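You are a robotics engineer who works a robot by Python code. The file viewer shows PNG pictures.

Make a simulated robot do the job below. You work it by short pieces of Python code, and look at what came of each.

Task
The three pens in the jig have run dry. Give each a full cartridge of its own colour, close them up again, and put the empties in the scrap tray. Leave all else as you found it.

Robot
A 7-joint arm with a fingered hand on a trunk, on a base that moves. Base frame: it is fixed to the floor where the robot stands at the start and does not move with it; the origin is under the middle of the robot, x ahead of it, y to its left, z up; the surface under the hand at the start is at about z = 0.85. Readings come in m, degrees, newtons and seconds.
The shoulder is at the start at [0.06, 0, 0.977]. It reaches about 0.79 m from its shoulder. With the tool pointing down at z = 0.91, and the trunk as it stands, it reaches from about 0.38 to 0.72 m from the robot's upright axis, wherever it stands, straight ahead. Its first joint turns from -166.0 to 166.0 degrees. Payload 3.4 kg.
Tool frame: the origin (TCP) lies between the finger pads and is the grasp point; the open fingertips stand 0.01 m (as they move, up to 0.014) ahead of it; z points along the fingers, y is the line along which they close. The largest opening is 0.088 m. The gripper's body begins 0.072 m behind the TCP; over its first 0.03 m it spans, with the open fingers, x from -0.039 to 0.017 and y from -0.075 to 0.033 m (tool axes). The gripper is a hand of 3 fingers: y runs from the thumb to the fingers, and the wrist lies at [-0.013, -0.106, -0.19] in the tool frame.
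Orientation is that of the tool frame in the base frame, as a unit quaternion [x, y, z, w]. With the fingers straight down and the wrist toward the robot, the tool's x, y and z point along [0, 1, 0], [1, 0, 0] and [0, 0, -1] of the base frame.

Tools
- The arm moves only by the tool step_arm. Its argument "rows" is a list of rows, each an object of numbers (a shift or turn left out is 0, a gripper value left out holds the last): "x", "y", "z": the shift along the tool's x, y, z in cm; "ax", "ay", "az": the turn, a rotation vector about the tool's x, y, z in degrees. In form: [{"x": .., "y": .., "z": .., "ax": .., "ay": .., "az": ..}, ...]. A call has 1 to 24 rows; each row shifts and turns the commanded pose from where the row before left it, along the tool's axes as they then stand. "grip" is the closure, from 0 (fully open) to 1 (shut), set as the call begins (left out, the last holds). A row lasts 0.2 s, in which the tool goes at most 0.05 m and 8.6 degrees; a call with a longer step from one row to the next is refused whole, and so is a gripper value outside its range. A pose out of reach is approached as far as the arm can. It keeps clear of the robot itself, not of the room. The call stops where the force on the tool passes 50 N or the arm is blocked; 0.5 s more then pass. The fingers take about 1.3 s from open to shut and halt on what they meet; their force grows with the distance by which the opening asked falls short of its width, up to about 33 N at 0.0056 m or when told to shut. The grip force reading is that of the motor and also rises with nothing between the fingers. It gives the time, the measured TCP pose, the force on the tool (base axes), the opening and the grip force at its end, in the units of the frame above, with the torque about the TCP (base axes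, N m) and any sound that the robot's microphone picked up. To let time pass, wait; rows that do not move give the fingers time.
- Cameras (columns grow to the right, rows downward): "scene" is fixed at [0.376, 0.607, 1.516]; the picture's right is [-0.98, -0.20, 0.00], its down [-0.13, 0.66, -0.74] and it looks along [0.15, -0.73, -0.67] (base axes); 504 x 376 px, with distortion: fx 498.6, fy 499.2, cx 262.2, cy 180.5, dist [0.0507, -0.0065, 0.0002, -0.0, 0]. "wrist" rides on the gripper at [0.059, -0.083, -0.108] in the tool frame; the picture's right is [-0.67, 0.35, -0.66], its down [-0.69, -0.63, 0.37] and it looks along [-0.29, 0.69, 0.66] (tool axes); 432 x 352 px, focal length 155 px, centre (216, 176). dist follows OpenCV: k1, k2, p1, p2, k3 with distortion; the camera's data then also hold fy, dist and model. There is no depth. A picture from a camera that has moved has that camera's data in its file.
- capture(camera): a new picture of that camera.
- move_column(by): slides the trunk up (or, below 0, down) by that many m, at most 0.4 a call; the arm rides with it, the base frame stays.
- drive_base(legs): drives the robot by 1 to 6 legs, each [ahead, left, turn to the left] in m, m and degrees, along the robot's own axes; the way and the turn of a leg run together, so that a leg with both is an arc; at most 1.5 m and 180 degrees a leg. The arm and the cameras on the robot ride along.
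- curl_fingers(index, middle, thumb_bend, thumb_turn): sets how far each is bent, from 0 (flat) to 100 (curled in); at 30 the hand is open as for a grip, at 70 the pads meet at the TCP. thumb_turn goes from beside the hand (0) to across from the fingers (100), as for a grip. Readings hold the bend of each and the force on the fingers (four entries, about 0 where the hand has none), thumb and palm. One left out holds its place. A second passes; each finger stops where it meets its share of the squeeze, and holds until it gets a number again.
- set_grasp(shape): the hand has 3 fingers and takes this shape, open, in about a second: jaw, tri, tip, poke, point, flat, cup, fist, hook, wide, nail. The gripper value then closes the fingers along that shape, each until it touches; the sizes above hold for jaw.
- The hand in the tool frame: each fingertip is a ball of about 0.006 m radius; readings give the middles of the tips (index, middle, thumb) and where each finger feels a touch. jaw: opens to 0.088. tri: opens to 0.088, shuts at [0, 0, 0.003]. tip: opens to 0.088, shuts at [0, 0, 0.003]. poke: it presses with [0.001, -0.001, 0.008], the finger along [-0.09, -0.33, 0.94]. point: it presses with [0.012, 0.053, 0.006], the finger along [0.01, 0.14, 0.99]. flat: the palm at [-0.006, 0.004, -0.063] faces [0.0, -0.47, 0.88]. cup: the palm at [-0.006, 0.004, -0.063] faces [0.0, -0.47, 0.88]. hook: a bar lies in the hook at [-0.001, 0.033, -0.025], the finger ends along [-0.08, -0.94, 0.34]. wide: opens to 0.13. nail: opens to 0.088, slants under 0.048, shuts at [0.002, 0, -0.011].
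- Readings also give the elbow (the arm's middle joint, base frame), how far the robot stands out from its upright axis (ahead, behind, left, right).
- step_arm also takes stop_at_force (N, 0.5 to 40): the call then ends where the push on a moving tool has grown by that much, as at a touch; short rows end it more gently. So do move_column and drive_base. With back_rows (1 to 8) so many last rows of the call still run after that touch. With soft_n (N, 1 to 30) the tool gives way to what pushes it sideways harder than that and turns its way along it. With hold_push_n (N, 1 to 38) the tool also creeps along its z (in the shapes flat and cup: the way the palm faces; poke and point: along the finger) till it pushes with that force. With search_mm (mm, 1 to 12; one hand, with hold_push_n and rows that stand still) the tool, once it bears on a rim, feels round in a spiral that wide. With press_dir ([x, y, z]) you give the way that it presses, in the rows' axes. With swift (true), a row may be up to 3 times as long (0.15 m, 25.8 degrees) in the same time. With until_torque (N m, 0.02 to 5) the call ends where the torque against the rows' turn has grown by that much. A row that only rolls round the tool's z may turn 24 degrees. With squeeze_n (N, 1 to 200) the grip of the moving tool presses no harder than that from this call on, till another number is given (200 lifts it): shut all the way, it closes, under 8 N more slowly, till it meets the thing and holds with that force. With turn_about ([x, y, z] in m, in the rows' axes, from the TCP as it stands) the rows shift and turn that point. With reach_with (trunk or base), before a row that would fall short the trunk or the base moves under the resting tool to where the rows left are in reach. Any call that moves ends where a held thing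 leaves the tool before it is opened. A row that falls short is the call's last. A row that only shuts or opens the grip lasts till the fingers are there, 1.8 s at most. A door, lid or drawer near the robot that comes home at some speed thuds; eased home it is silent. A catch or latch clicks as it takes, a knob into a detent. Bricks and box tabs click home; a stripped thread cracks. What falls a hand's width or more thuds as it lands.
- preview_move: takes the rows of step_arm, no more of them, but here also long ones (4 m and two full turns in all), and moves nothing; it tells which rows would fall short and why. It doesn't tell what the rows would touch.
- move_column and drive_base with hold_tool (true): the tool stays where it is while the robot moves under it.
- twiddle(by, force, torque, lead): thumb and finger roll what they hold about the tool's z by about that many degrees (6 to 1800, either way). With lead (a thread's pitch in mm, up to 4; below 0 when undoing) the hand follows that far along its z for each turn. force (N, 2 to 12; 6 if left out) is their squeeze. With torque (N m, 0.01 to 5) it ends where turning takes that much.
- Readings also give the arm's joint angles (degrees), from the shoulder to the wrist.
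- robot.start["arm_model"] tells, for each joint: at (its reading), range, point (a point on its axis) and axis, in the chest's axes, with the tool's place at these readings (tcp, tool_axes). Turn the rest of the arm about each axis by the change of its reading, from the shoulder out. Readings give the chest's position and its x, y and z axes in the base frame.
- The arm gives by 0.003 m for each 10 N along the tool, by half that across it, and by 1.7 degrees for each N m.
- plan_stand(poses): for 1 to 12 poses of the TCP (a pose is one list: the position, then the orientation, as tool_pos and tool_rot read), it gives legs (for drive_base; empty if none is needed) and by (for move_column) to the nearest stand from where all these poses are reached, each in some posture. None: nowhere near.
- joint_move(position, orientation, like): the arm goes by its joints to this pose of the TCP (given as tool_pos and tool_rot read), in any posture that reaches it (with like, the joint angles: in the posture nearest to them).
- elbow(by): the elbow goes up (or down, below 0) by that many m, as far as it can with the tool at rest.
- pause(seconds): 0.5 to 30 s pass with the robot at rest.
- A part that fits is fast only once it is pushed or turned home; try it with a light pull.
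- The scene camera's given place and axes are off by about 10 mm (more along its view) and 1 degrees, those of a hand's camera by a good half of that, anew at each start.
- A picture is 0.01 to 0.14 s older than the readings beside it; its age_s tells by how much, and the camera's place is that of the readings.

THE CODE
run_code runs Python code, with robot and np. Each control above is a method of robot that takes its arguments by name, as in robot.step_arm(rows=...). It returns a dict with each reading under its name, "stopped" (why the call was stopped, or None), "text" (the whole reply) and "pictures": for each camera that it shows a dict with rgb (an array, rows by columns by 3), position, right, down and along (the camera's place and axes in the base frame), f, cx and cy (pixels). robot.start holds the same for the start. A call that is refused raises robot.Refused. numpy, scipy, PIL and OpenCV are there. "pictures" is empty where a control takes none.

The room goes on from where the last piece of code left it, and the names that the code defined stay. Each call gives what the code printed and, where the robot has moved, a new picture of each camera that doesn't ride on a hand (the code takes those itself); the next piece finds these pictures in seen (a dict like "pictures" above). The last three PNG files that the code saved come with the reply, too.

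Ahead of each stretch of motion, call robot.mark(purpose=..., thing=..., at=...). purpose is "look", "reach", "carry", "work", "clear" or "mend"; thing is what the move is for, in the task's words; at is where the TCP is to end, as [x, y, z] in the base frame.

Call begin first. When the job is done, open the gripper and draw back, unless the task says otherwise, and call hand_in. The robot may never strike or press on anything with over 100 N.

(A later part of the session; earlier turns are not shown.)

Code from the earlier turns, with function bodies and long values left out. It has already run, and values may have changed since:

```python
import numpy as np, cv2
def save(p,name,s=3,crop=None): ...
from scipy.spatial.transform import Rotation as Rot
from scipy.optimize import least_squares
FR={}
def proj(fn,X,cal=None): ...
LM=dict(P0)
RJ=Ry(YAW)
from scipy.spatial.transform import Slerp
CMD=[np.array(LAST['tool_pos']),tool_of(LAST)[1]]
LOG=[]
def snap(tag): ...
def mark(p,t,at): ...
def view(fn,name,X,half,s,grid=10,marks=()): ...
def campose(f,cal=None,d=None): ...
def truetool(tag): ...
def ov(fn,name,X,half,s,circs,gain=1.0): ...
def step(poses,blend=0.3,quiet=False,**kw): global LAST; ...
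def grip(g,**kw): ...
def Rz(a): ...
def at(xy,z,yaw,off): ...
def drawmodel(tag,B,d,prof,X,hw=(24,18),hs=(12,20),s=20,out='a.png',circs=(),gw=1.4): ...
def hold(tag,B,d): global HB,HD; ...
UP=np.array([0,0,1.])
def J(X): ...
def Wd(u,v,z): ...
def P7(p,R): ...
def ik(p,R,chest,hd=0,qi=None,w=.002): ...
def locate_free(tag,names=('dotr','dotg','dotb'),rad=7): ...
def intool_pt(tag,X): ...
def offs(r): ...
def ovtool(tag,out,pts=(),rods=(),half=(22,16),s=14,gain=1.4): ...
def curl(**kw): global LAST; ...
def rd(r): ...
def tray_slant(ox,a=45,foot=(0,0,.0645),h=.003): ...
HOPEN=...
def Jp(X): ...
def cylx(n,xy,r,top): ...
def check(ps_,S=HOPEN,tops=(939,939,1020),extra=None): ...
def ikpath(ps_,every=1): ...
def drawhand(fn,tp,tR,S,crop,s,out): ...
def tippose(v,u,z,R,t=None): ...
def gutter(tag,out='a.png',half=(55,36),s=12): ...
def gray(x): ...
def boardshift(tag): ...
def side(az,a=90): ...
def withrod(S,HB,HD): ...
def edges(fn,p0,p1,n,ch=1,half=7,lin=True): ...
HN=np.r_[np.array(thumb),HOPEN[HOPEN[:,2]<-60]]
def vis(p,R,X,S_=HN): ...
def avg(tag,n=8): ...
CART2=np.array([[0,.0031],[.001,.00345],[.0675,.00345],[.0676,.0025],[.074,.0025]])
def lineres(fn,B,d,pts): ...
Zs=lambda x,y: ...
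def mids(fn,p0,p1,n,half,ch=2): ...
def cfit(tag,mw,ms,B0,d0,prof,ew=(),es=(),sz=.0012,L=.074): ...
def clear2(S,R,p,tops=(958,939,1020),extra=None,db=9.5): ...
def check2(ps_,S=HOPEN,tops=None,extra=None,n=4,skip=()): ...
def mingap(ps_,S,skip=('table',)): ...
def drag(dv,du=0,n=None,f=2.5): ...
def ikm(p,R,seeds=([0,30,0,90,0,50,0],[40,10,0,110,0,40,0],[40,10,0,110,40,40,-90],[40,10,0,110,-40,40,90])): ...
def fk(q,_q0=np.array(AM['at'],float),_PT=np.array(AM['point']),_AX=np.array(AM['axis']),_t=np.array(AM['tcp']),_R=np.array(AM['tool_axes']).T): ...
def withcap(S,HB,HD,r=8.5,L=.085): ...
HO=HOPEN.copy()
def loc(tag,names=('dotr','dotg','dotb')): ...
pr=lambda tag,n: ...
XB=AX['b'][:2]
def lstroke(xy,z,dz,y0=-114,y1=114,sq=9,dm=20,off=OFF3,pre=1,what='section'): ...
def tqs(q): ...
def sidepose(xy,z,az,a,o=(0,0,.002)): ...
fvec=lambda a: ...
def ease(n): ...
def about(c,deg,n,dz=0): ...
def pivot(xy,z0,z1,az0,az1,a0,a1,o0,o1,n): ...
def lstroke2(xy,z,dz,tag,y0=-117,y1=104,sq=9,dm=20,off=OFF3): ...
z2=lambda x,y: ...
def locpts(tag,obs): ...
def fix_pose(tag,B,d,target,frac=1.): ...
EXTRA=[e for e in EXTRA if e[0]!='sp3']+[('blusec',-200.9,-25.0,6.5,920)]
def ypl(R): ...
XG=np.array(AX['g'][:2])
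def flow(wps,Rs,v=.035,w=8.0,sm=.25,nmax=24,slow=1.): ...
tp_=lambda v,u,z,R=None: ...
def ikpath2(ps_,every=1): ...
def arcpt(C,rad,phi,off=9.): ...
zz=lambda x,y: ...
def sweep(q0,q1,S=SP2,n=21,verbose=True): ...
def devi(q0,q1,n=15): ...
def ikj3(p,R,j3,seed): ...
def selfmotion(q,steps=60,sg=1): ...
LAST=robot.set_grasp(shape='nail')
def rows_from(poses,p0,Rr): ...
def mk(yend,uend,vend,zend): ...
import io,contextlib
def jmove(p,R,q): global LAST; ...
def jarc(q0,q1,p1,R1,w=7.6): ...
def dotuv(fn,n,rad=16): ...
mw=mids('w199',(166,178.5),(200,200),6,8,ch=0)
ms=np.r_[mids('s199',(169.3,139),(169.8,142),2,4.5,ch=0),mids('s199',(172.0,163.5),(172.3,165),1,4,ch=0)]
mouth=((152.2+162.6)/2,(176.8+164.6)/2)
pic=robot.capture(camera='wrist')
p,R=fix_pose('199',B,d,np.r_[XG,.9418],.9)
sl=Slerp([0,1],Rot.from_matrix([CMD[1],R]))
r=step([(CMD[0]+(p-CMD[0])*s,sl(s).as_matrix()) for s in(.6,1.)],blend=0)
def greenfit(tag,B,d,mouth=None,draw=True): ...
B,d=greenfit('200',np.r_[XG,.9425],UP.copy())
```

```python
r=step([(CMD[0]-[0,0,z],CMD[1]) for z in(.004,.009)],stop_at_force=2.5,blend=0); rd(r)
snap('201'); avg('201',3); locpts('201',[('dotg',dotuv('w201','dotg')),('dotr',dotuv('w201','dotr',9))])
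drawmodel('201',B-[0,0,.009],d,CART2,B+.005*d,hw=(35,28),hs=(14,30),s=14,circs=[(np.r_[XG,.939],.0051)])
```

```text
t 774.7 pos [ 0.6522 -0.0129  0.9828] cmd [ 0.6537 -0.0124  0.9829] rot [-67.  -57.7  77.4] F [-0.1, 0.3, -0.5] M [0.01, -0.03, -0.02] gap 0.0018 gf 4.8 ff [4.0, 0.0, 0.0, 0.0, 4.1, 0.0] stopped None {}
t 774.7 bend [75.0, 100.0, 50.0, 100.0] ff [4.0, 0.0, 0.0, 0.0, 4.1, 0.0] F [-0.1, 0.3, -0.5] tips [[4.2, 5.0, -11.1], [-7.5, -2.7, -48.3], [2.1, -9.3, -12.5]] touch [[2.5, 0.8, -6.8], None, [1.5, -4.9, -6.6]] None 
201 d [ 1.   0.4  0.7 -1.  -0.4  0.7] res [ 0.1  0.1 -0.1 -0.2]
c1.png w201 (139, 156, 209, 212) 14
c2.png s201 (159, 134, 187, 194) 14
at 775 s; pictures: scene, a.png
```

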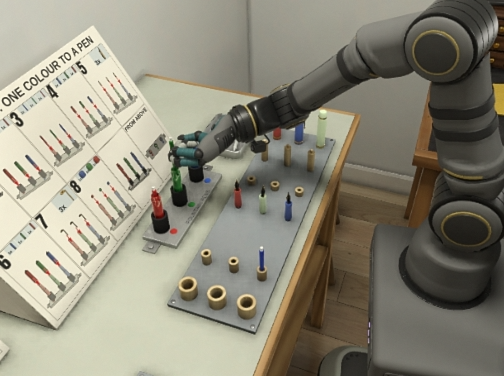

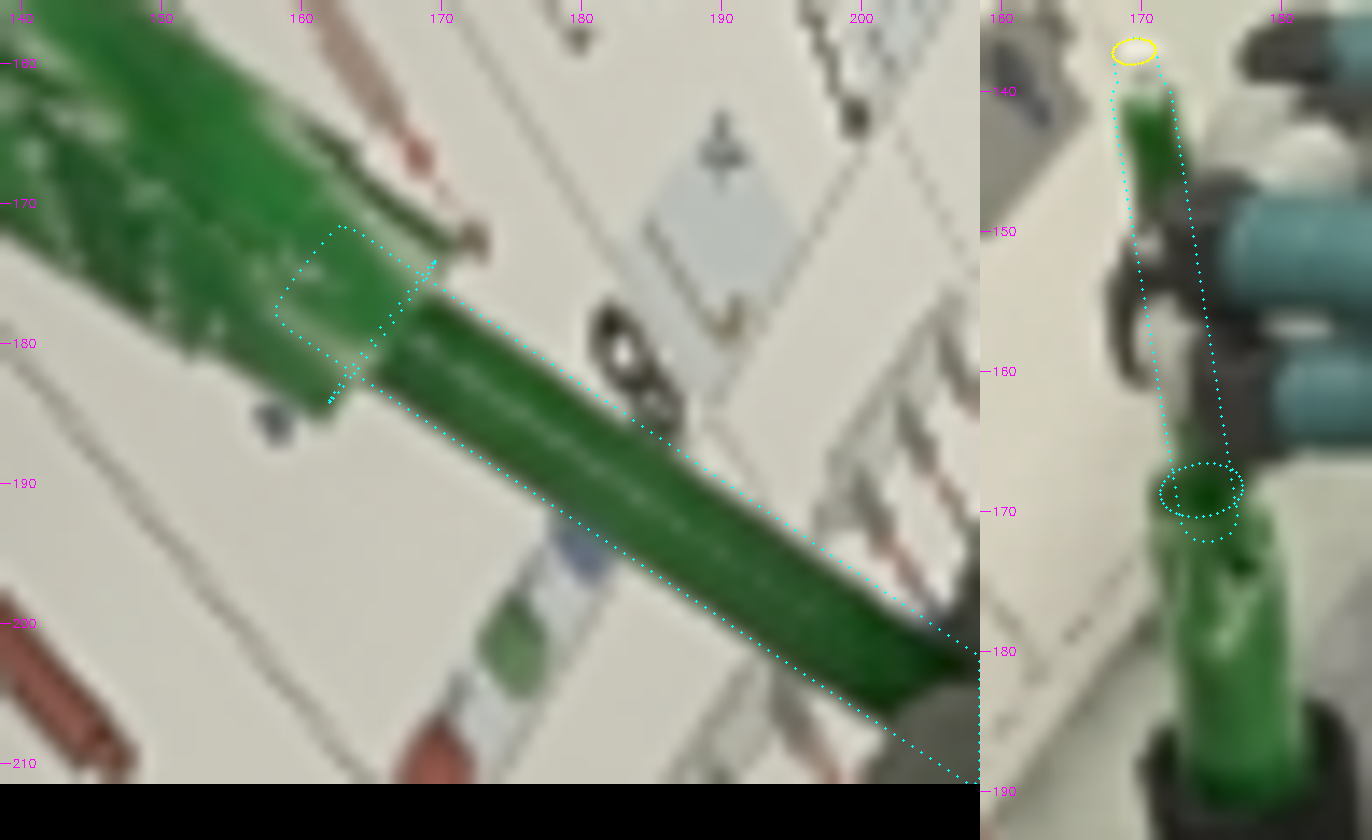

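```python
ps_=[(CMD[0]-[0,0,z],CMD[1]) for z in(.007,.017,.024,.027)]
g=check2(ps_,HN,skip=('pen1',)); assert g>9
r=step(ps_,stop_at_force=2.5); rd(r)
if not r['stopped']:
    mark('clear','full green cartridge',CMD[0])
    r=grip(.70); rd(r)
snap('202'); view('s202','a.png',np.r_[XG,.95],30,12); view('w202','b.png',np.r_[XG,.95],45,9)
```

```text
[(19.8, 'sr1', [62, -95, -122], 3), (22.7, 'redsec', [9, -24, -97], 3), (31.7, 'pen2', [0, -30, -29], 3), (32.3, 'plate', [62, -95, -122], 3)]
t 776.3 pos [ 0.6536 -0.0128  0.9562] cmd [ 0.6537 -0.0125  0.956 ] rot [-67.  -57.7  77.4] F [-0.6, 0.3, 0.3] M [0.0, -0.04, 0.03] gap 0.0018 gf 5.2 ff [3.7, 0.0, 0.0, 0.0, 4.1, 0.1] stopped None {}
t 776.3 bend [75.0, 100.0, 50.0, 100.0] ff [3.7, 0.0, 0.0, 0.0, 4.1, 0.1] F [-0.6, 0.3, 0.3] tips [[4.2, 5.0, -11.1], [-7.5, -2.7, -48.3], [2.1, -9.3, -12.5]] touch [[1.9, 0.7, -7.1], None, [1.7, -5.6, -7.1]] None 
t 777.5 pos [ 0.6537 -0.0127  0.9561] cmd [ 0.6537 -0.0125  0.956 ] rot [-67.  -57.7  77.4] F [-0.2, 0.4, 0.4] M [0.03, -0.01, -0.02] gap 0.0263 gf 0.0 ff [0.1, 0.0, 0.1, 0.1, 0.0, 0.1] stopped None {}
t 777.5 bend [69.0, 94.0, 50.0, 100.0] ff [0.1, 0.0, 0.1, 0.1, 0.0, 0.1] F [-0.2, 0.4, 0.4] tips [[0.4, 19.6, -9.3], [-6.6, -4.9, -40.3], [0.9, -19.9, -10.2]] touch [] None 
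a.png s202 (143, 133, 203, 193) 12
b.png w202 (157, 159, 247, 249) 9
at 778 s; pictures: scene, a.png, b.png
```

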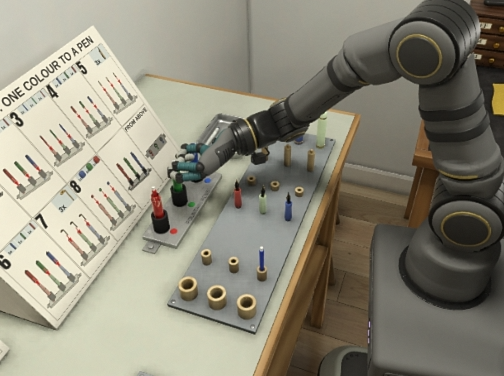

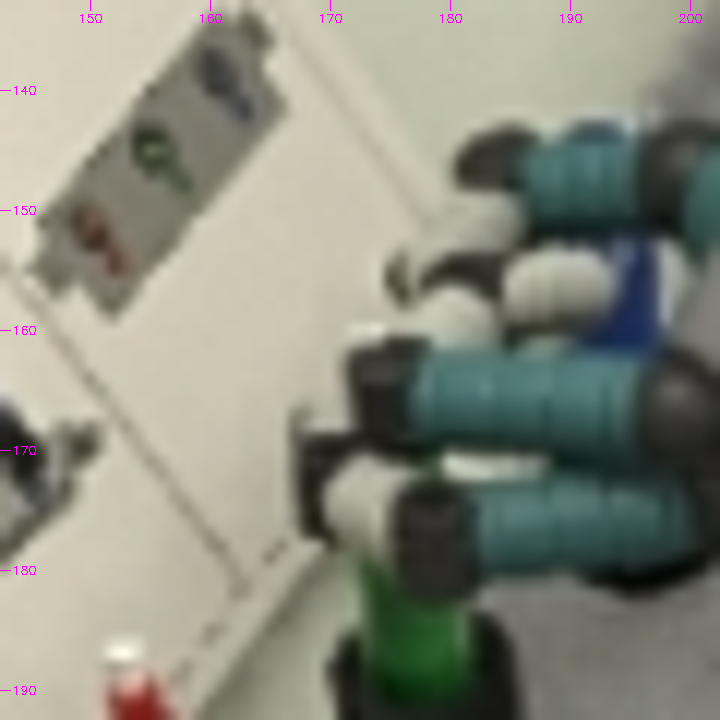

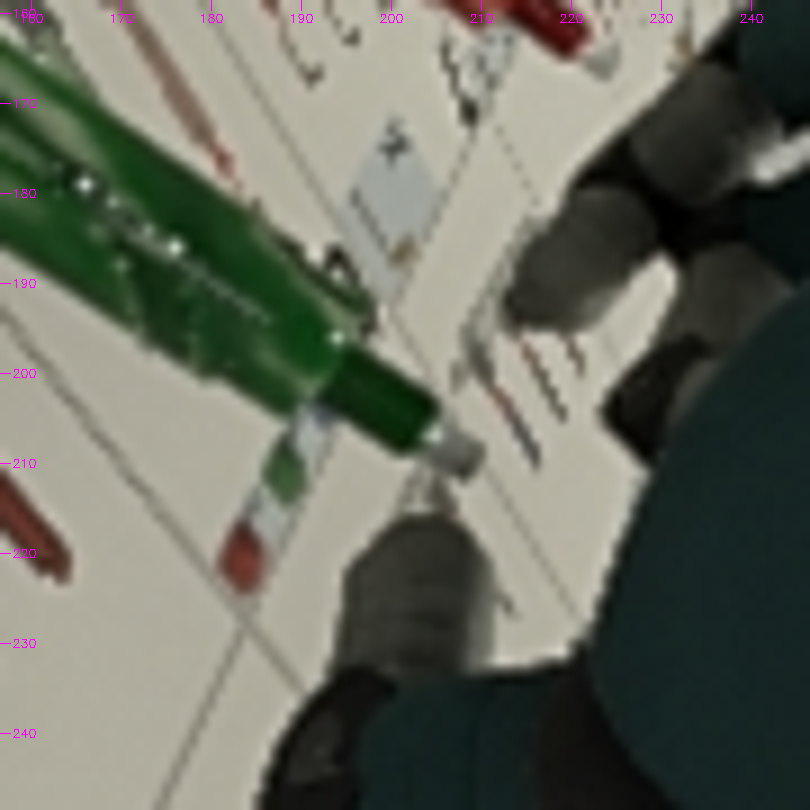

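```python
TOPS=[958,958,939]
keep=(CMD[0].copy(),CMD[1].copy()); q0=np.array(LAST['joint angles']); print(q0)
up=[(CMD[0]+[0,0,z],CMD[1].copy()) for z in(.008,.028,.05)]
with contextlib.redirect_stdout(io.StringIO()): qu=ikpath2(up)
cb=LM['cb']; print(cb)
for yw in(-60,-45,-30,60,75):
    pc,Rc=at(cb[:2],.965,yw,(0,0)); pg,_=at(cb[:2],.920,yw,(0,0))
    qc,e=ikj3(pc,Rc,0,[-30,0,0,120,-20,50,-yw]); qg,e2=ikj3(pg,Rc,0,qc)
    CMD[0]=up[-1][0]; arc=jarc(qu,qc,pc,Rc); CMD[0]=keep[0].copy()
    print(yw,np.round(qc),np.round(qg),round(e,1),round(e2,1),len(arc)); check2(arc,HN,n=3); check2([(pg,Rc)],HO,n=3,skip=('cb',)); ikpath2(up+arc,30)
```

```text
[ 11.9  16.3 -14.9 125.1 -69.  -70.5 -43.7]
[0.4673 0.1282 0.9306]
-60 [-38.  -5.   0. 117. -35.  83. 117.] [-38.  -1.   0. 122. -36.  76. 122.] 0.0 0.0 25
[(-1.7, 'pen0', [2, -9, -12], 10), (5.3, 'pen1', [4, -24, -14], 5), (25.4, 'redsec', [62, -95, -122], 3)]
[(32.3, 'hb', [-9, 19, 2], 0), (39.9, 'hr', [5, 21, 2], 0), (43.9, 'ring3', [0, -22, 2], 0)]
0 [ 12  15 -15 125 -69 -70 -43] 0.0
27 [-23  -5  14 116 -34  82 116] 0.0
-45 [-38. -11.   0. 123. -39.  74. 106.] [-38.  -7.   0. 128. -41.  68. 112.] 0.0 0.0 23
[(3.6, 'pen0', [2, -9, -12], 8), (11.7, 'pen1', [4, -24, -14], 4), (27.0, 'grnsec', [62, -95, -122], 3)]
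[(32.3, 'hb', [-9, 19, 2], 0), (37.0, 'hr', [5, 21, 2], 0), (47.1, 'ring3', [0, -22, 2], 0)]
0 [ 12  15 -15 125 -69 -70 -43] 0.0
25 [-15 -12  21 123 -35  72 102] 0.0
-30 [-37. -17.   0. 128. -40.  65.  93.] [-37. -13.   0. 134. -43.  58. 100.] 0.0 0.0 21
[(13.7, 'pen0', [2, -9, -12], 7), (19.5, 'pen1', [4, -24, -14], 3), (27.9, 'grnsec', [62, -95, -122], 3)]
[(32.3, 'hb', [-9, 19, 2], 0), (35.1, 'hr', [5, 21, 2], 0), (51.2, 'ring3', [0, -22, 2], 0)]
0 [ 12  15 -15 125 -69 -70 -43] 0.0
23 [-15 -18  18 128 -34  62  88] 0.0
60 [ -2. -22.  -0. 132.  36.  49. -68.] [ -2. -18.  -0. 138.  42.  42. -76.] 0.0 0.0 18
[(34.6, 'redsec', [3, -20, -14], 11), (37.8, 'cb', [2, -9, -12], 16), (43.5, 'grnsec', [4, -24, -14], 12)]
[(32.3, 'hb', [-9, 19, 2], 0), (37.7, 'hr', [-9, 19, 2], 0), (42.2, 'ring3', [5, 21, 2], 0)]
0 [ 12  15 -15 125 -69 -70 -43] 0.0
20 [-26 -23 -19 132  25  45 -59] 0.0
75 [  1. -16.  -0. 127.  40.  59. -85.] [  1. -12.  -0. 133.  44.  52. -92.] 0.0 0.0 19
[(19.3, 'redsec', [2, -9, -12], 12), (32.1, 'grnsec', [4, -24, -14], 13), (37.3, 'cb', [2, -9, -12], 17)]
[(32.3, 'hb', [-9, 19, 2], 0), (40.8, 'hr', [-9, 19, 2], 0), (41.3, 'ring3', [5, 23, 0], 0)]
0 [ 12  15 -15 125 -69 -70 -43] 0.0
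21 [-20 -17 -18 127  34  56 -80] 0.0
at 778 s; pictures: none, as the robot has not moved
```

```python
mark('clear','full green cartridge',up[-1][0])
r=step(up)
LAST=robot.set_grasp(shape='jaw'); LOG.append(LAST)
qu=np.array(LAST['joint angles'])
pc,Rc=at(cb[:2],.955,60,(0,0)); pg,_=at(cb[:2],.9225,60,(0,0)); qc,e=ikj3(pc,Rc,0,[-2,-22,0,132,36,49,-68])
arc=jarc(qu,qc,pc,Rc); arc=arc[:-1]+[(pc-[0,0,.004],Rc),(pc-[0,0,.017],Rc),(pc-[0,0,.028],Rc),(pg,Rc)]
print(len(arc)); g=check2(arc[:4],HOPEN,n=3); g2=check2(arc,HO,n=4,skip=('cb',)); g3=check2(arc[:-3],HO,n=2)
assert min(g,g2,g3)>12
mark('reach','full blue cartridge',pg)
r=step(arc,grip=.72); print(r['joint angles'],'reach' in r['text'])
snap('203'); save(FR['w203']['p'],'b.png',2); view('s203','a.png',np.r_[cb[:2],.91],30,12)
```

```text
t 778.8 pos [ 0.6534 -0.0142  1.0068] cmd [ 0.6536 -0.013   1.0062] rot [-66.8 -57.6  77.5] F [-0.6, -0.7, -0.6] M [0.0, 0.0, 0.02] gap 0.0265 gf 0.1 ff [0.0, 0.0, 0.1, 0.0, 0.0, 0.1] stopped None {}
21
[(43.0, 'pen1', [5, 9, 0], 0), (58.0, 'pen0', [7, 29, -24], 0), (61.1, 'tp1', [62, -95, -122], 0)]
[(16.4, 'redsec', [0, -22, 2], 11), (19.3, 'pen1', [5, 30, -6], 9), (27.9, 'grnsec', [0, -31, -7], 12), (34.6, 'hb', [-9, 19, 2], 20)]
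[(16.4, 'redsec', [0, -22, 2], 11), (18.8, 'cb', [-9, 19, 2], 17)]
t 784.5 pos [0.4674 0.1284 0.9238] cmd [0.4673 0.1283 0.9229] rot [ 0.   0.  59.7] F [-0.2, -0.2, 0.8] M [0.0, -0.02, -0.01] gap 0.0248 gf 0.0 ff [0.0, 0.0, 0.0, 0.0, 0.0, 0.1] stopped None {}
[-30.7, -20.6, -25.1, 137.1, 28.2, 37.9, -64.3] False
a.png s203 (231, 226, 291, 286) 12
at 784 s; pictures: scene, b.png, a.png
```

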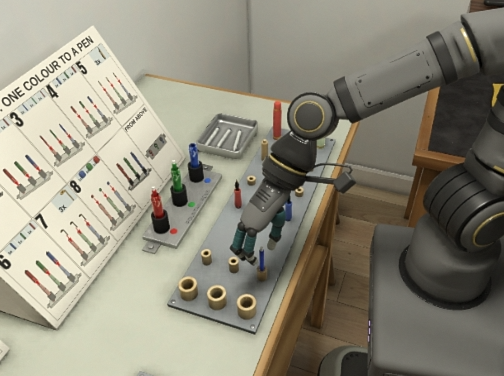

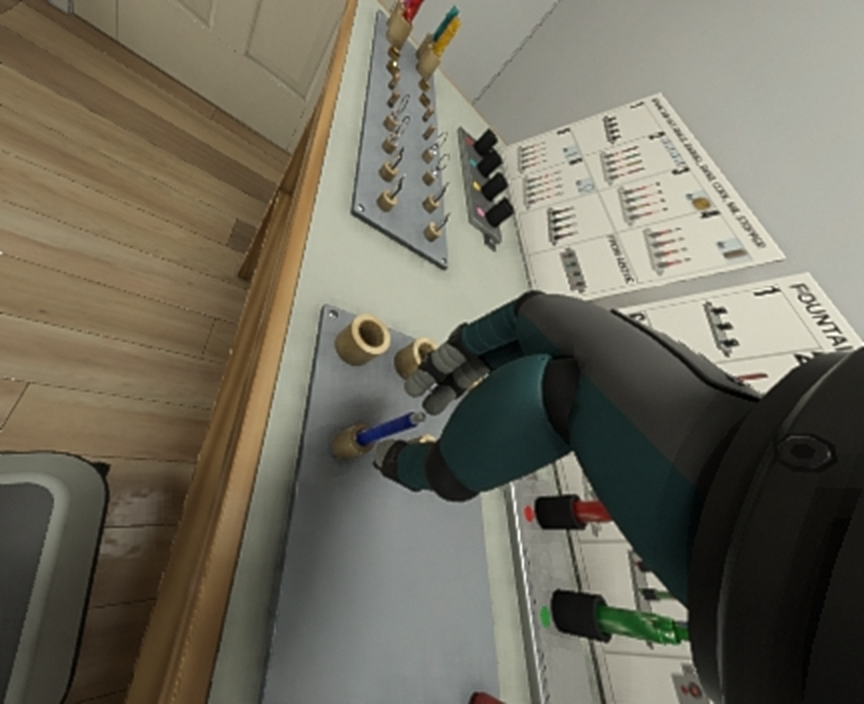

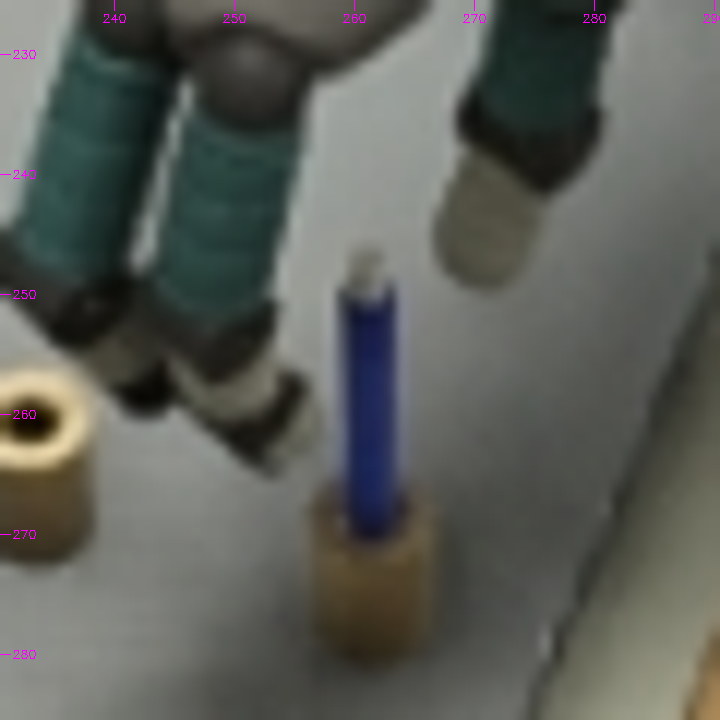

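```python
avg('203',3)
for n in('ring3','cb','dotr','dotg','screw1','screw2','screw3','screw4'): print(n,np.round(proj('w203',LM[n])[0],1))
ov('w203','a.png',np.r_[cb[:2],.91],(40,30),14,[(cb,.0025),(np.r_[cb[:2],.882],.0076)],1.3)
ov('w203','b.png',LM['ring3'],(22,22),14,[(LM['ring3'],.0135),(LM['ring3'],.009)],1.1)
f=FR['w203']; C,_=campose(f); print(f['tR'].T@(C-f['tp']))
```

```text
ring3 [185.7 166.6]
cb [211.3 208.8]
dotr [264.3 256.7]
dotg [272.4 308.1]
screw1 [231.5 181.6]
screw2 [ 315.1 1096.6]
screw3 [166.7 157.1]
screw4 [  1765.7 -11729.5]
a.png w203 (157, 183, 237, 243) 14
b.png w203 (163, 144, 207, 188) 14
[ 0.056  -0.0764 -0.1099]
at 784 s; pictures: a.png, b.png
```

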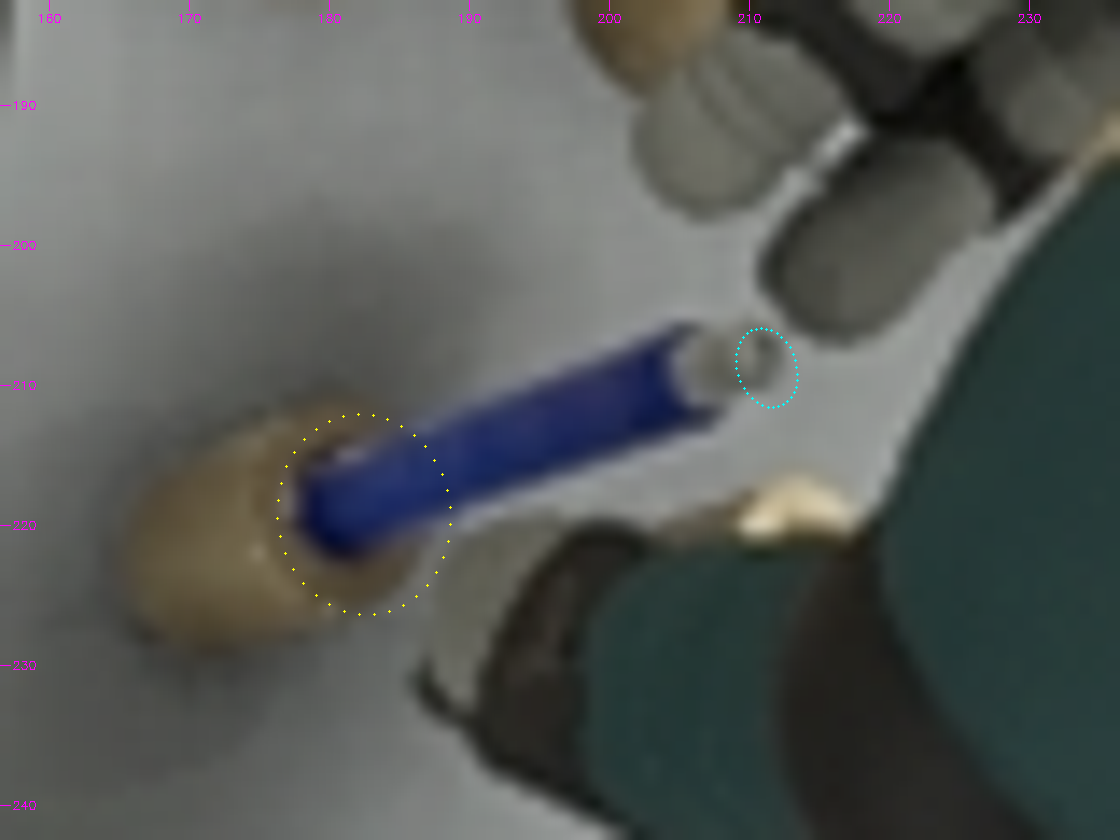

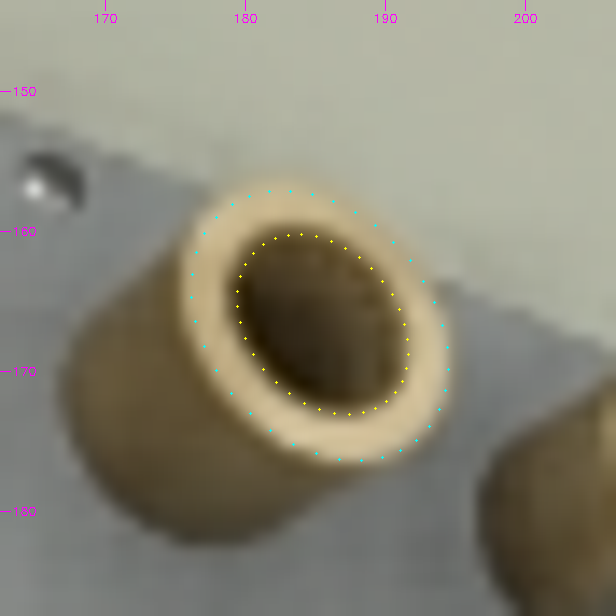

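```python
p=CMD[0]+CMD[1]@np.array([.0018,0,.0032])
r=step([(p,CMD[1])],squeeze_n=2,blend=0)
r=grip(1.0,squeeze_n=2); rd(r)
snap('204'); ov('w204','a.png',np.r_[cb[:2],.91],(40,30),14,[],1.3); view('s204','b.png',np.r_[cb[:2],.91],25,12)
```

```text
t 785.2 pos [0.4659 0.1297 0.9191] cmd [0.4659 0.1294 0.9197] rot [ 0.   0.  59.8] F [0.2, 0.6, -0.2] M [0.0, 0.0, 0.03] gap 0.0248 gf 0.0 ff [0.1, 0.0, 0.0, 0.1, 0.0, 0.1] stopped None {}
t 786.8 pos [0.4661 0.1297 0.919 ] cmd [0.4659 0.1294 0.9197] rot [ 0.1 -0.1 59.7] F [0.7, -0.8, -0.2] M [0.02, -0.01, 0.01] gap 0.0001 gf 2.1 ff [0.8, 1.4, 0.0, 0.1, 1.7, 0.1] stopped None {}
t 786.8 bend [71.0, 70.0, 68.0, 100.0] ff [0.8, 1.4, 0.0, 0.1, 1.7, 0.1] F [0.7, -0.8, -0.2] tips [[4.6, -0.3, 3.3], [-8.7, 4.5, 3.0], [0.8, -8.2, 3.0]] touch [[0.0, -0.7, 2.3], [-7.3, 1.6, 3.2], [-2.9, -3.9, 3.7]] None 
a.png w204 (162, 184, 242, 244) 14
b.png s204 (236, 231, 286, 281) 12
at 787 s; pictures: scene, a.png, b.png
```

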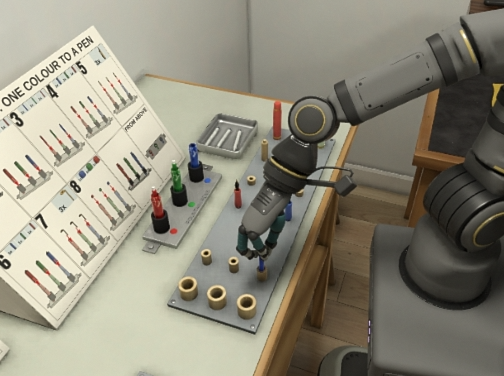

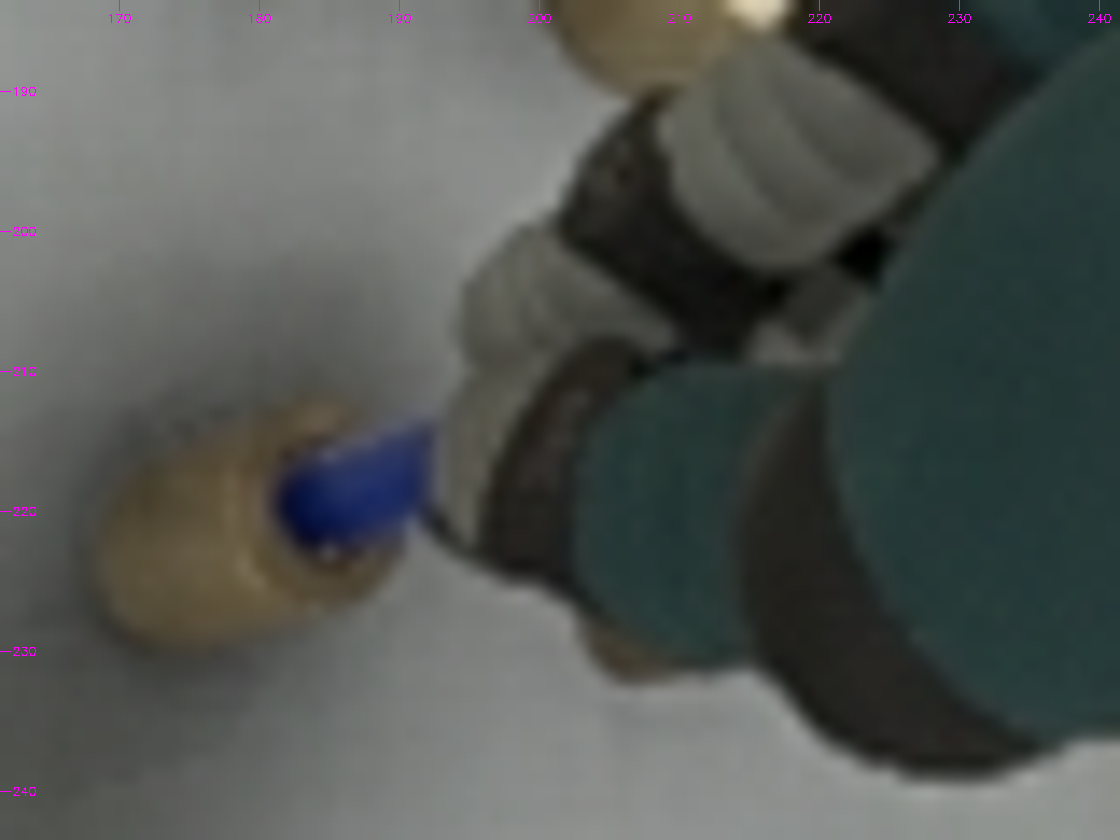

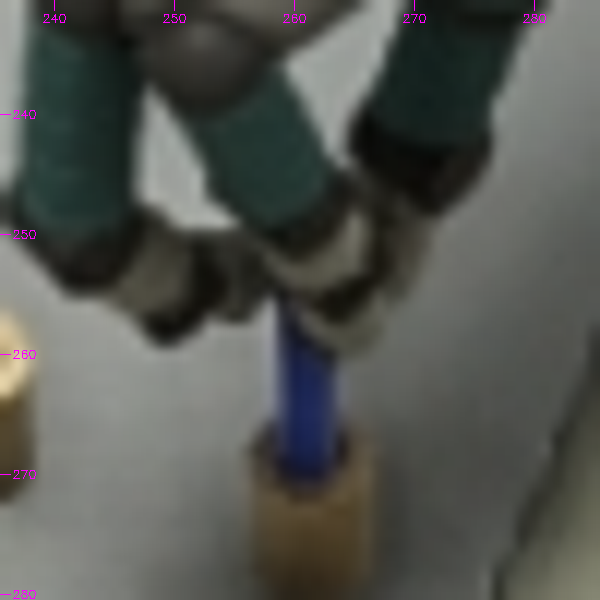

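```python
mark('mend','full blue cartridge: grip anew',CMD[0])
p=CMD[0]+CMD[1]@np.array([-.0025,-.0003,0])
r=step([(CMD[0].copy(),CMD[1]),(p,CMD[1])],grip=.82,squeeze_n=2,blend=0); rd(r)
snap('205'); ov('w205','b.png',np.r_[cb[:2],.91],(40,30),14,[],1.3)
r=grip(1.0,squeeze_n=2); rd(r)
snap('206'); ov('w206','a.png',np.r_[cb[:2],.91],(40,30),14,[],1.3); view('s206','c.png',np.r_[cb[:2],.91],25,12)
```

```text
t 788.7 pos [0.4674 0.1279 0.9193] cmd [0.4677 0.1276 0.9197] rot [ 0.   0.  59.8] F [-0.4, 0.1, -0.7] M [-0.02, -0.04, 0.01] gap 0.0142 gf 0.0 ff [0.1, 0.0, 0.0, 0.0, 0.1, 0.0] stopped None {}
t 788.7 bend [63.0, 63.0, 63.0, 100.0] ff [0.1, 0.0, 0.0, 0.0, 0.1, 0.0] F [-0.4, 0.1, -0.7] tips [[4.2, 13.4, 3.4], [-10.7, 13.7, 3.0], [1.4, -15.1, 2.6]] touch [] None 
b.png w205 (160, 182, 240, 242) 14
t 789.8 pos [0.4671 0.1279 0.9192] cmd [0.4677 0.1276 0.9197] rot [ 0.   0.  59.8] F [-0.6, 0.4, -0.3] M [-0.01, 0.02, -0.01] gap 0.0 gf 2.0 ff [2.1, 0.7, 0.1, 0.0, 1.4, 0.0] stopped None {}
t 789.8 bend [70.0, 70.0, 69.0, 100.0] ff [2.1, 0.7, 0.1, 0.0, 1.4, 0.0] F [-0.6, 0.4, -0.3] tips [[4.1, 0.3, 3.3], [-9.9, 6.1, 1.9], [0.4, -8.1, 2.2]] touch [[0.4, 0.8, 3.3], [-6.1, 2.7, 3.5], [-2.1, -2.4, 3.1]] None 
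a.png w206 (161, 182, 241, 242) 14
c.png s206 (236, 231, 286, 281) 12
at 790 s; pictures: scene, b.png, a.png, c.png
```

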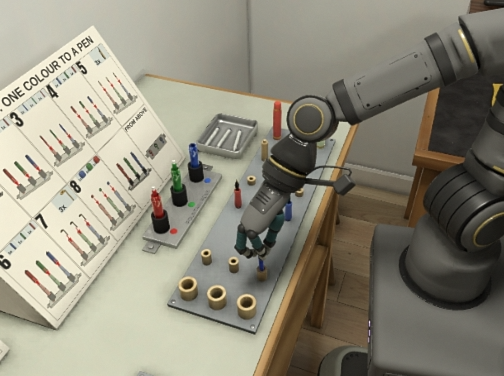

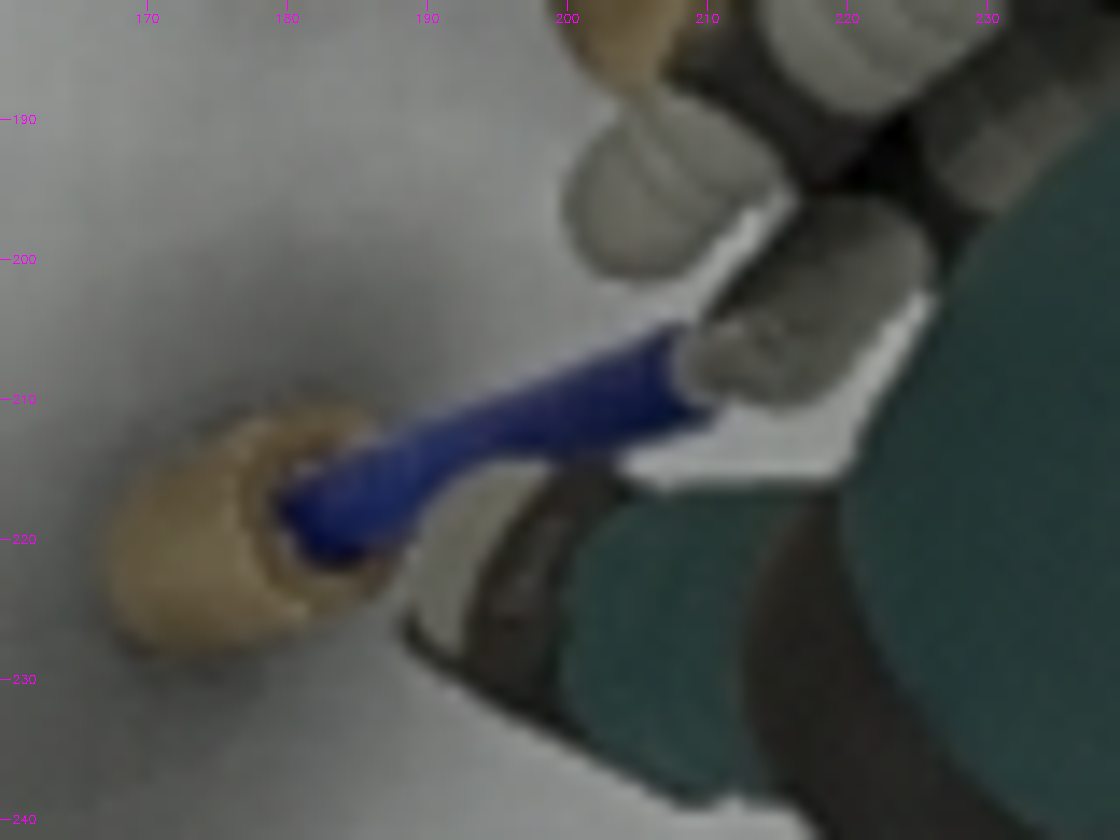

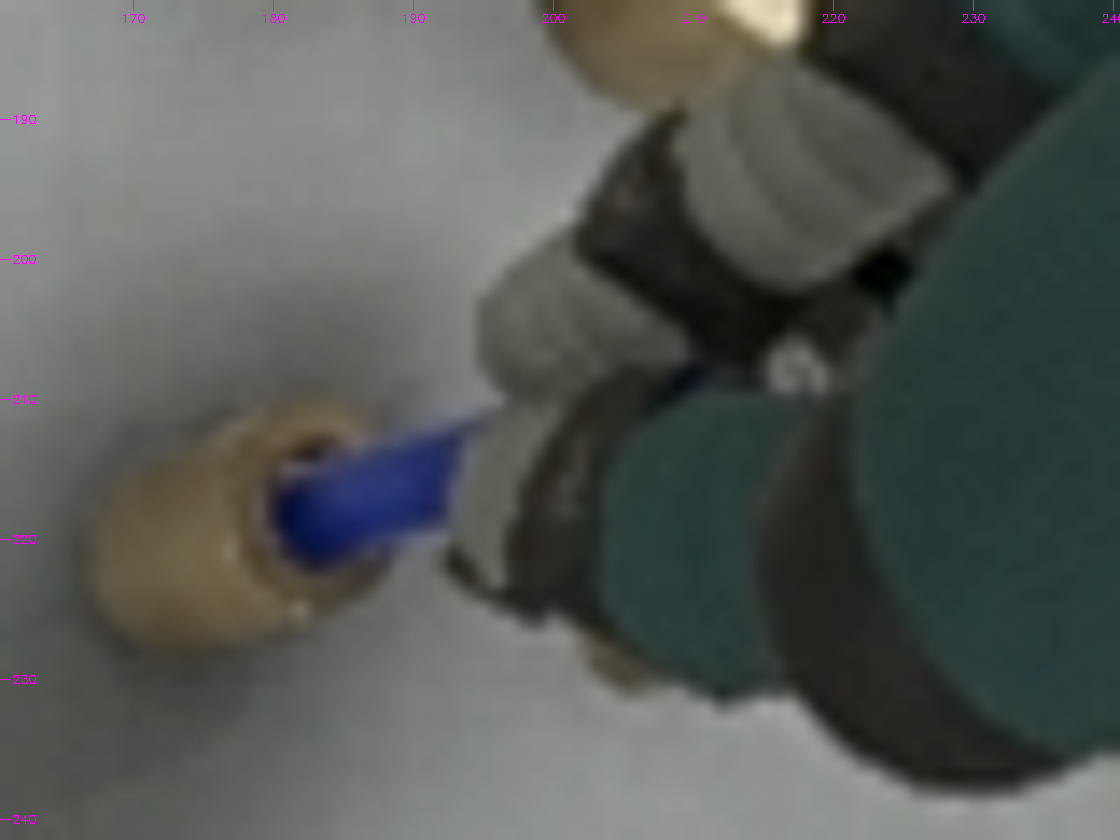

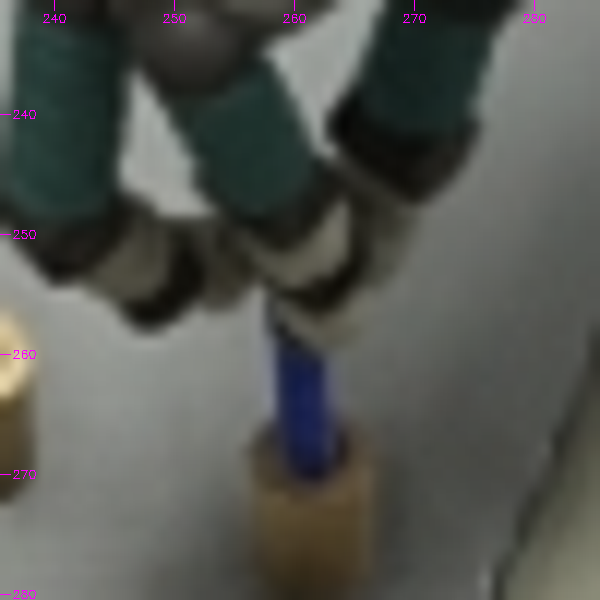

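```python
def rodc(r):
    T=[np.array(t)*1000 for t in r['touch'] if t is not None]
    if len(T)<3: print('touches',len(T)); return None
    s=least_squares(lambda c:[np.linalg.norm(t[:2]-c)-3.3 for t in T],np.mean(T,0)[:2]); ang=[round(np.degrees(np.arctan2(*(t[:2]-s.x)[::-1]))) for t in T]; print('rod',np.round(s.x,1),'contact angles',ang,'z',[round(t[2],1) for t in T]); return s.x
rodc(LAST)
mark('carry','full blue cartridge',np.r_[XB,.952])
r=step([(CMD[0]+[0,0,z],CMD[1]) for z in(.006,.017)]); rd(r); rodc(r)
snap('207'); ov('w207','a.png',np.r_[cb[:2],.92],(40,30),14,[],1.3); view('s207','c.png',np.r_[cb[:2],.91],25,12)
```

```text
rod [-3.1  0.9] contact angles [-1, 149, -74] z [np.float64(3.3), np.float64(3.5), np.float64(3.1)]
t 790.7 pos [0.466  0.1289 0.9353] cmd [0.4672 0.128  0.9363] rot [-0.1 -0.1 59.8] F [0.2, -0.2, 0.5] M [0.0, 0.02, 0.02] gap 0.0 gf 2.5 ff [1.2, 2.2, 0.0, 0.0, 2.3, 0.1] stopped None {}
t 790.7 bend [71.0, 70.0, 70.0, 100.0] ff [1.2, 2.2, 0.0, 0.0, 2.3, 0.1] F [0.2, -0.2, 0.5] tips [[4.6, -0.3, 2.7], [-8.5, 6.3, 3.5], [0.4, -8.1, 2.2]] touch [[0.9, 0.3, 1.3], [-5.7, 4.0, 3.8], [-1.9, -2.5, 3.1]] None 
rod [-2.8  1.2] contact angles [-13, 136, -77] z [np.float64(1.3), np.float64(3.8), np.float64(3.1)]
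a.png w207 (156, 183, 236, 243) 14
c.png s207 (236, 231, 286, 281) 12
at 791 s; pictures: scene, a.png, c.png
```

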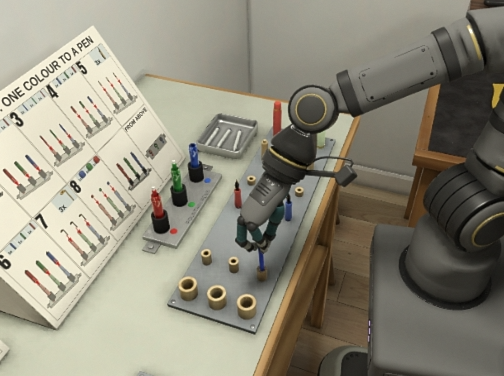

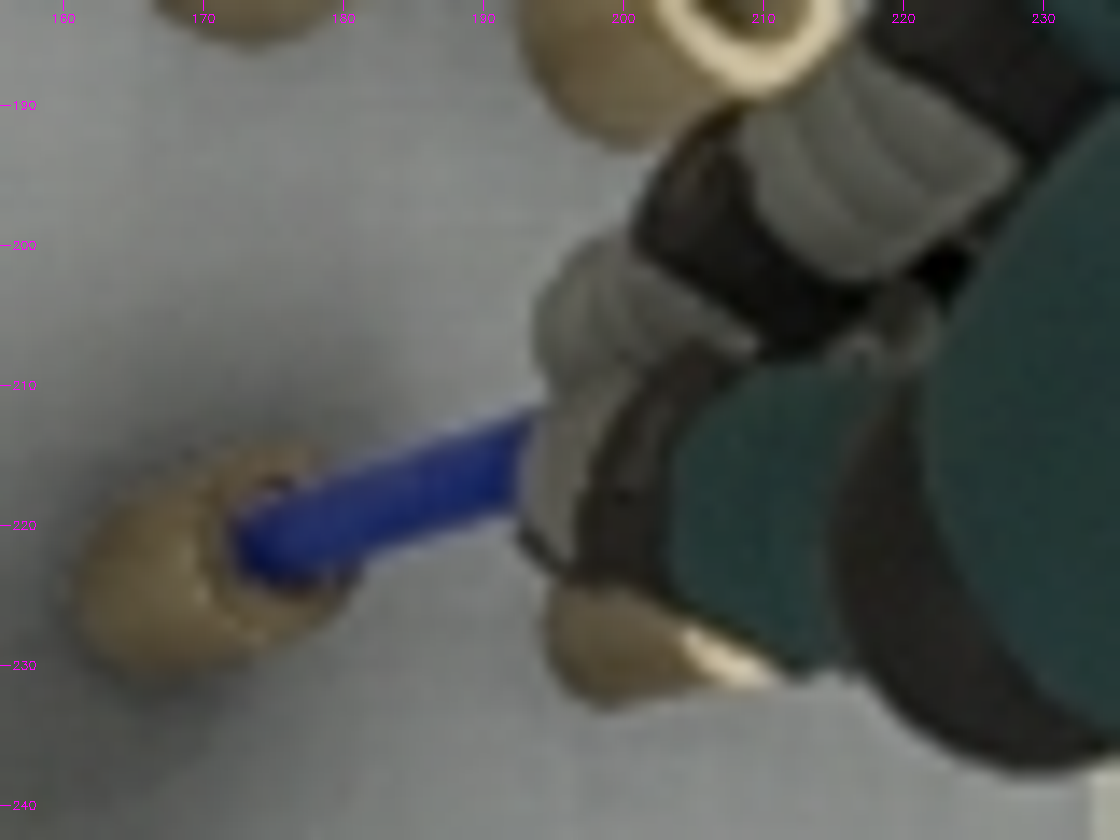

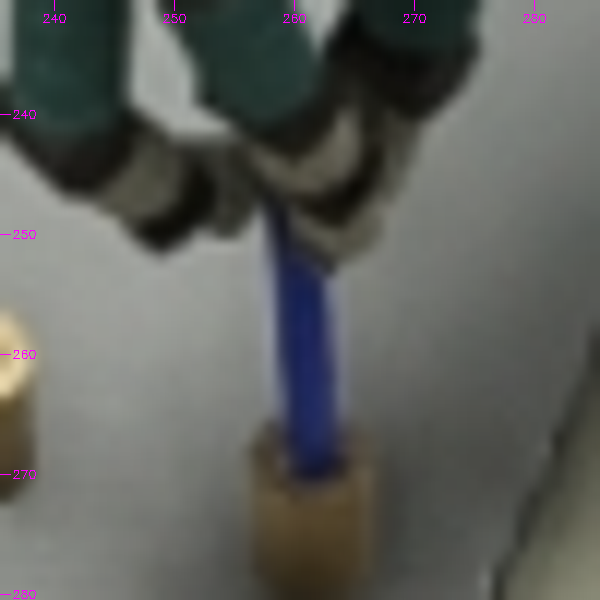

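```python
LAST=r=robot.pause(seconds=3); LOG.append(r); rd(r); rodc(r)
snap('208'); ov('w208','a.png',np.r_[cb[:2],.92],(40,30),14,[],1.3); view('s208','c.png',np.r_[cb[:2],.91],25,12)
```

```text
t 793.7 bend [70.0, 70.0, 70.0, 100.0] ff [1.1, 2.8, 0.0, 0.1, 1.9, 0.0] F [-0.2, 0.2, -0.3] tips [[4.8, 2.6, 2.6], [-8.5, 6.3, 3.5], [0.4, -8.1, 2.2]] touch [[1.2, 1.6, 4.1], [-5.6, 3.0, 3.2], [-2.8, -3.0, 2.4]] None 
rod [-2.5  0.7] contact angles [13, 144, -95] z [np.float64(4.1), np.float64(3.2), np.float64(2.4)]
a.png w208 (156, 183, 236, 243) 14
c.png s208 (236, 231, 286, 281) 12
at 794 s; pictures: scene, a.png, c.png
```

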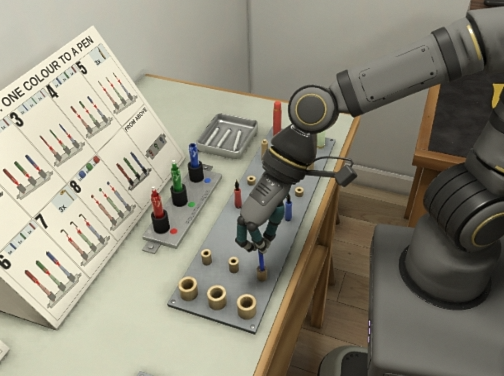

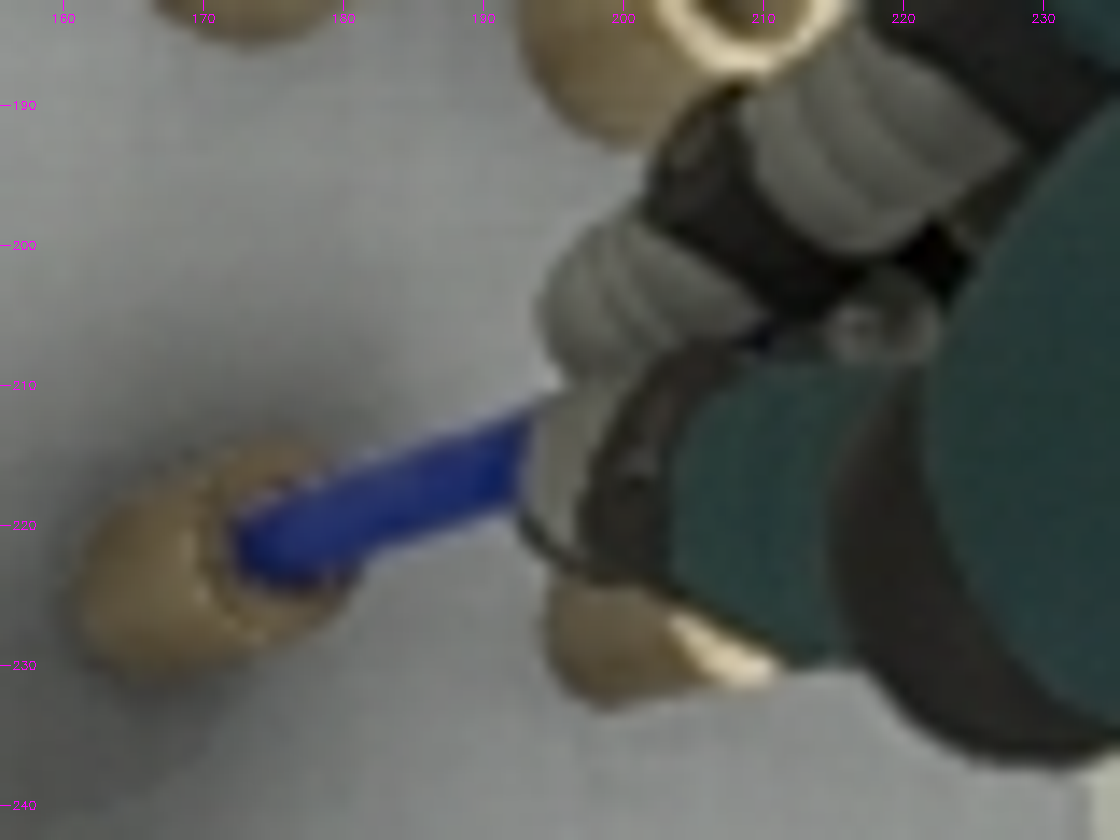

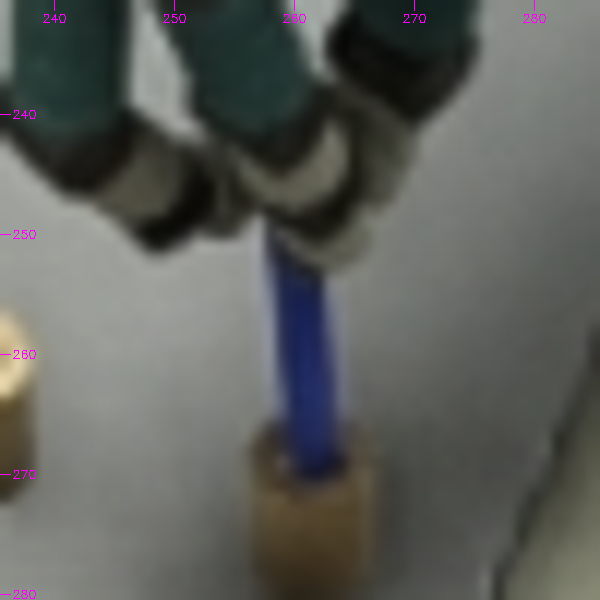

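```python
pb_,Rb=at(XB,1.011,45,(-.001,.001))
ps_=flow([np.r_[CMD[0][:2],1.005],Wd(-.06,-.055,1.022),pb_+[0,0,.008],pb_],[CMD[1],Rz(47)@RJ,Rb,Rb],v=.03)
SRb=np.r_[HO,[[-2,1,z,3.7] for z in range(10,66,6)]]
g=check2(ps_[2:],SRb,extra=[e for e in EXTRA if e[0]!='cb'],n=3); ikpath2(ps_,5); print(np.round([Jp(p) for p,_ in ps_[:5]]))
r=step(ps_); rd(r); rodc(r); print(r['joint angles'])
EXTRA=[e for e in EXTRA if e[0]!='cb']
snap('209'); avg('209',4); loc('209'); ov('w209','a.png',np.r_[XB,.965],(45,35),12,[(np.r_[XB,.939],.0051)],1.3); view('s209','c.png',np.r_[XB,.97],25,14)
```

```text
rows 14 max turn 1.8 shift 2.9
[(4.3, 'pen2', [-2, 1, 64], 11), (27.4, 'redsec', [-2, 1, 64], 6), (44.6, 'hb', [-2, 1, 64], 0)]
0 [-29 -22 -23 134  26  42 -61] 0.0
5 [-25 -17 -31 117  24  56 -62] 0.0
10 [-13  11 -44  91  44  70 -79] 0.0
13 [ -6  23 -42  80  52  73 -79] 0.0
[[-200.  111.  945.]
 [-200.  111.  966.]
 [-198.  109.  994.]
 [-182.   90. 1007.]
 [-164.   68. 1009.]]
t 797.0 pos [ 0.6314 -0.0825  1.0118] cmd [ 0.6328 -0.0824  1.0112] rot [ 0.3  0.1 44.9] F [-0.6, 0.3, 0.1] M [0.01, 0.04, 0.01] gap 0.0 gf 1.5 ff [1.5, 2.7, 0.0, 0.1, 1.8, 0.0] stopped None {}
t 797.0 bend [70.0, 70.0, 70.0, 100.0] ff [1.5, 2.7, 0.0, 0.1, 1.8, 0.0] F [-0.6, 0.3, 0.1] tips [[4.8, 2.6, 2.6], [-8.5, 6.3, 3.5], [-0.2, -7.7, 3.2]] touch [[0.9, 2.4, 3.7], [-5.4, 3.3, 4.3], [-2.3, -1.9, 2.6]] None 
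rod [-2.4  1.5] contact angles [15, 149, -88] z [np.float64(3.7), np.float64(4.3), np.float64(2.6)]
[-7.6, 23.2, -44.6, 80.0, 52.7, 74.2, -79.4]
['dotr', 'dotg', 'dotb'] 209 d [-0.2 -0.3 -0.7 -0.3  0.1  0.1] cost 0.6 [ 0.6312 -0.0828  1.0111]
a.png w209 (137, 183, 227, 253) 12
c.png s209 (165, 106, 215, 156) 14
at 797 s; pictures: scene, a.png, c.png
```

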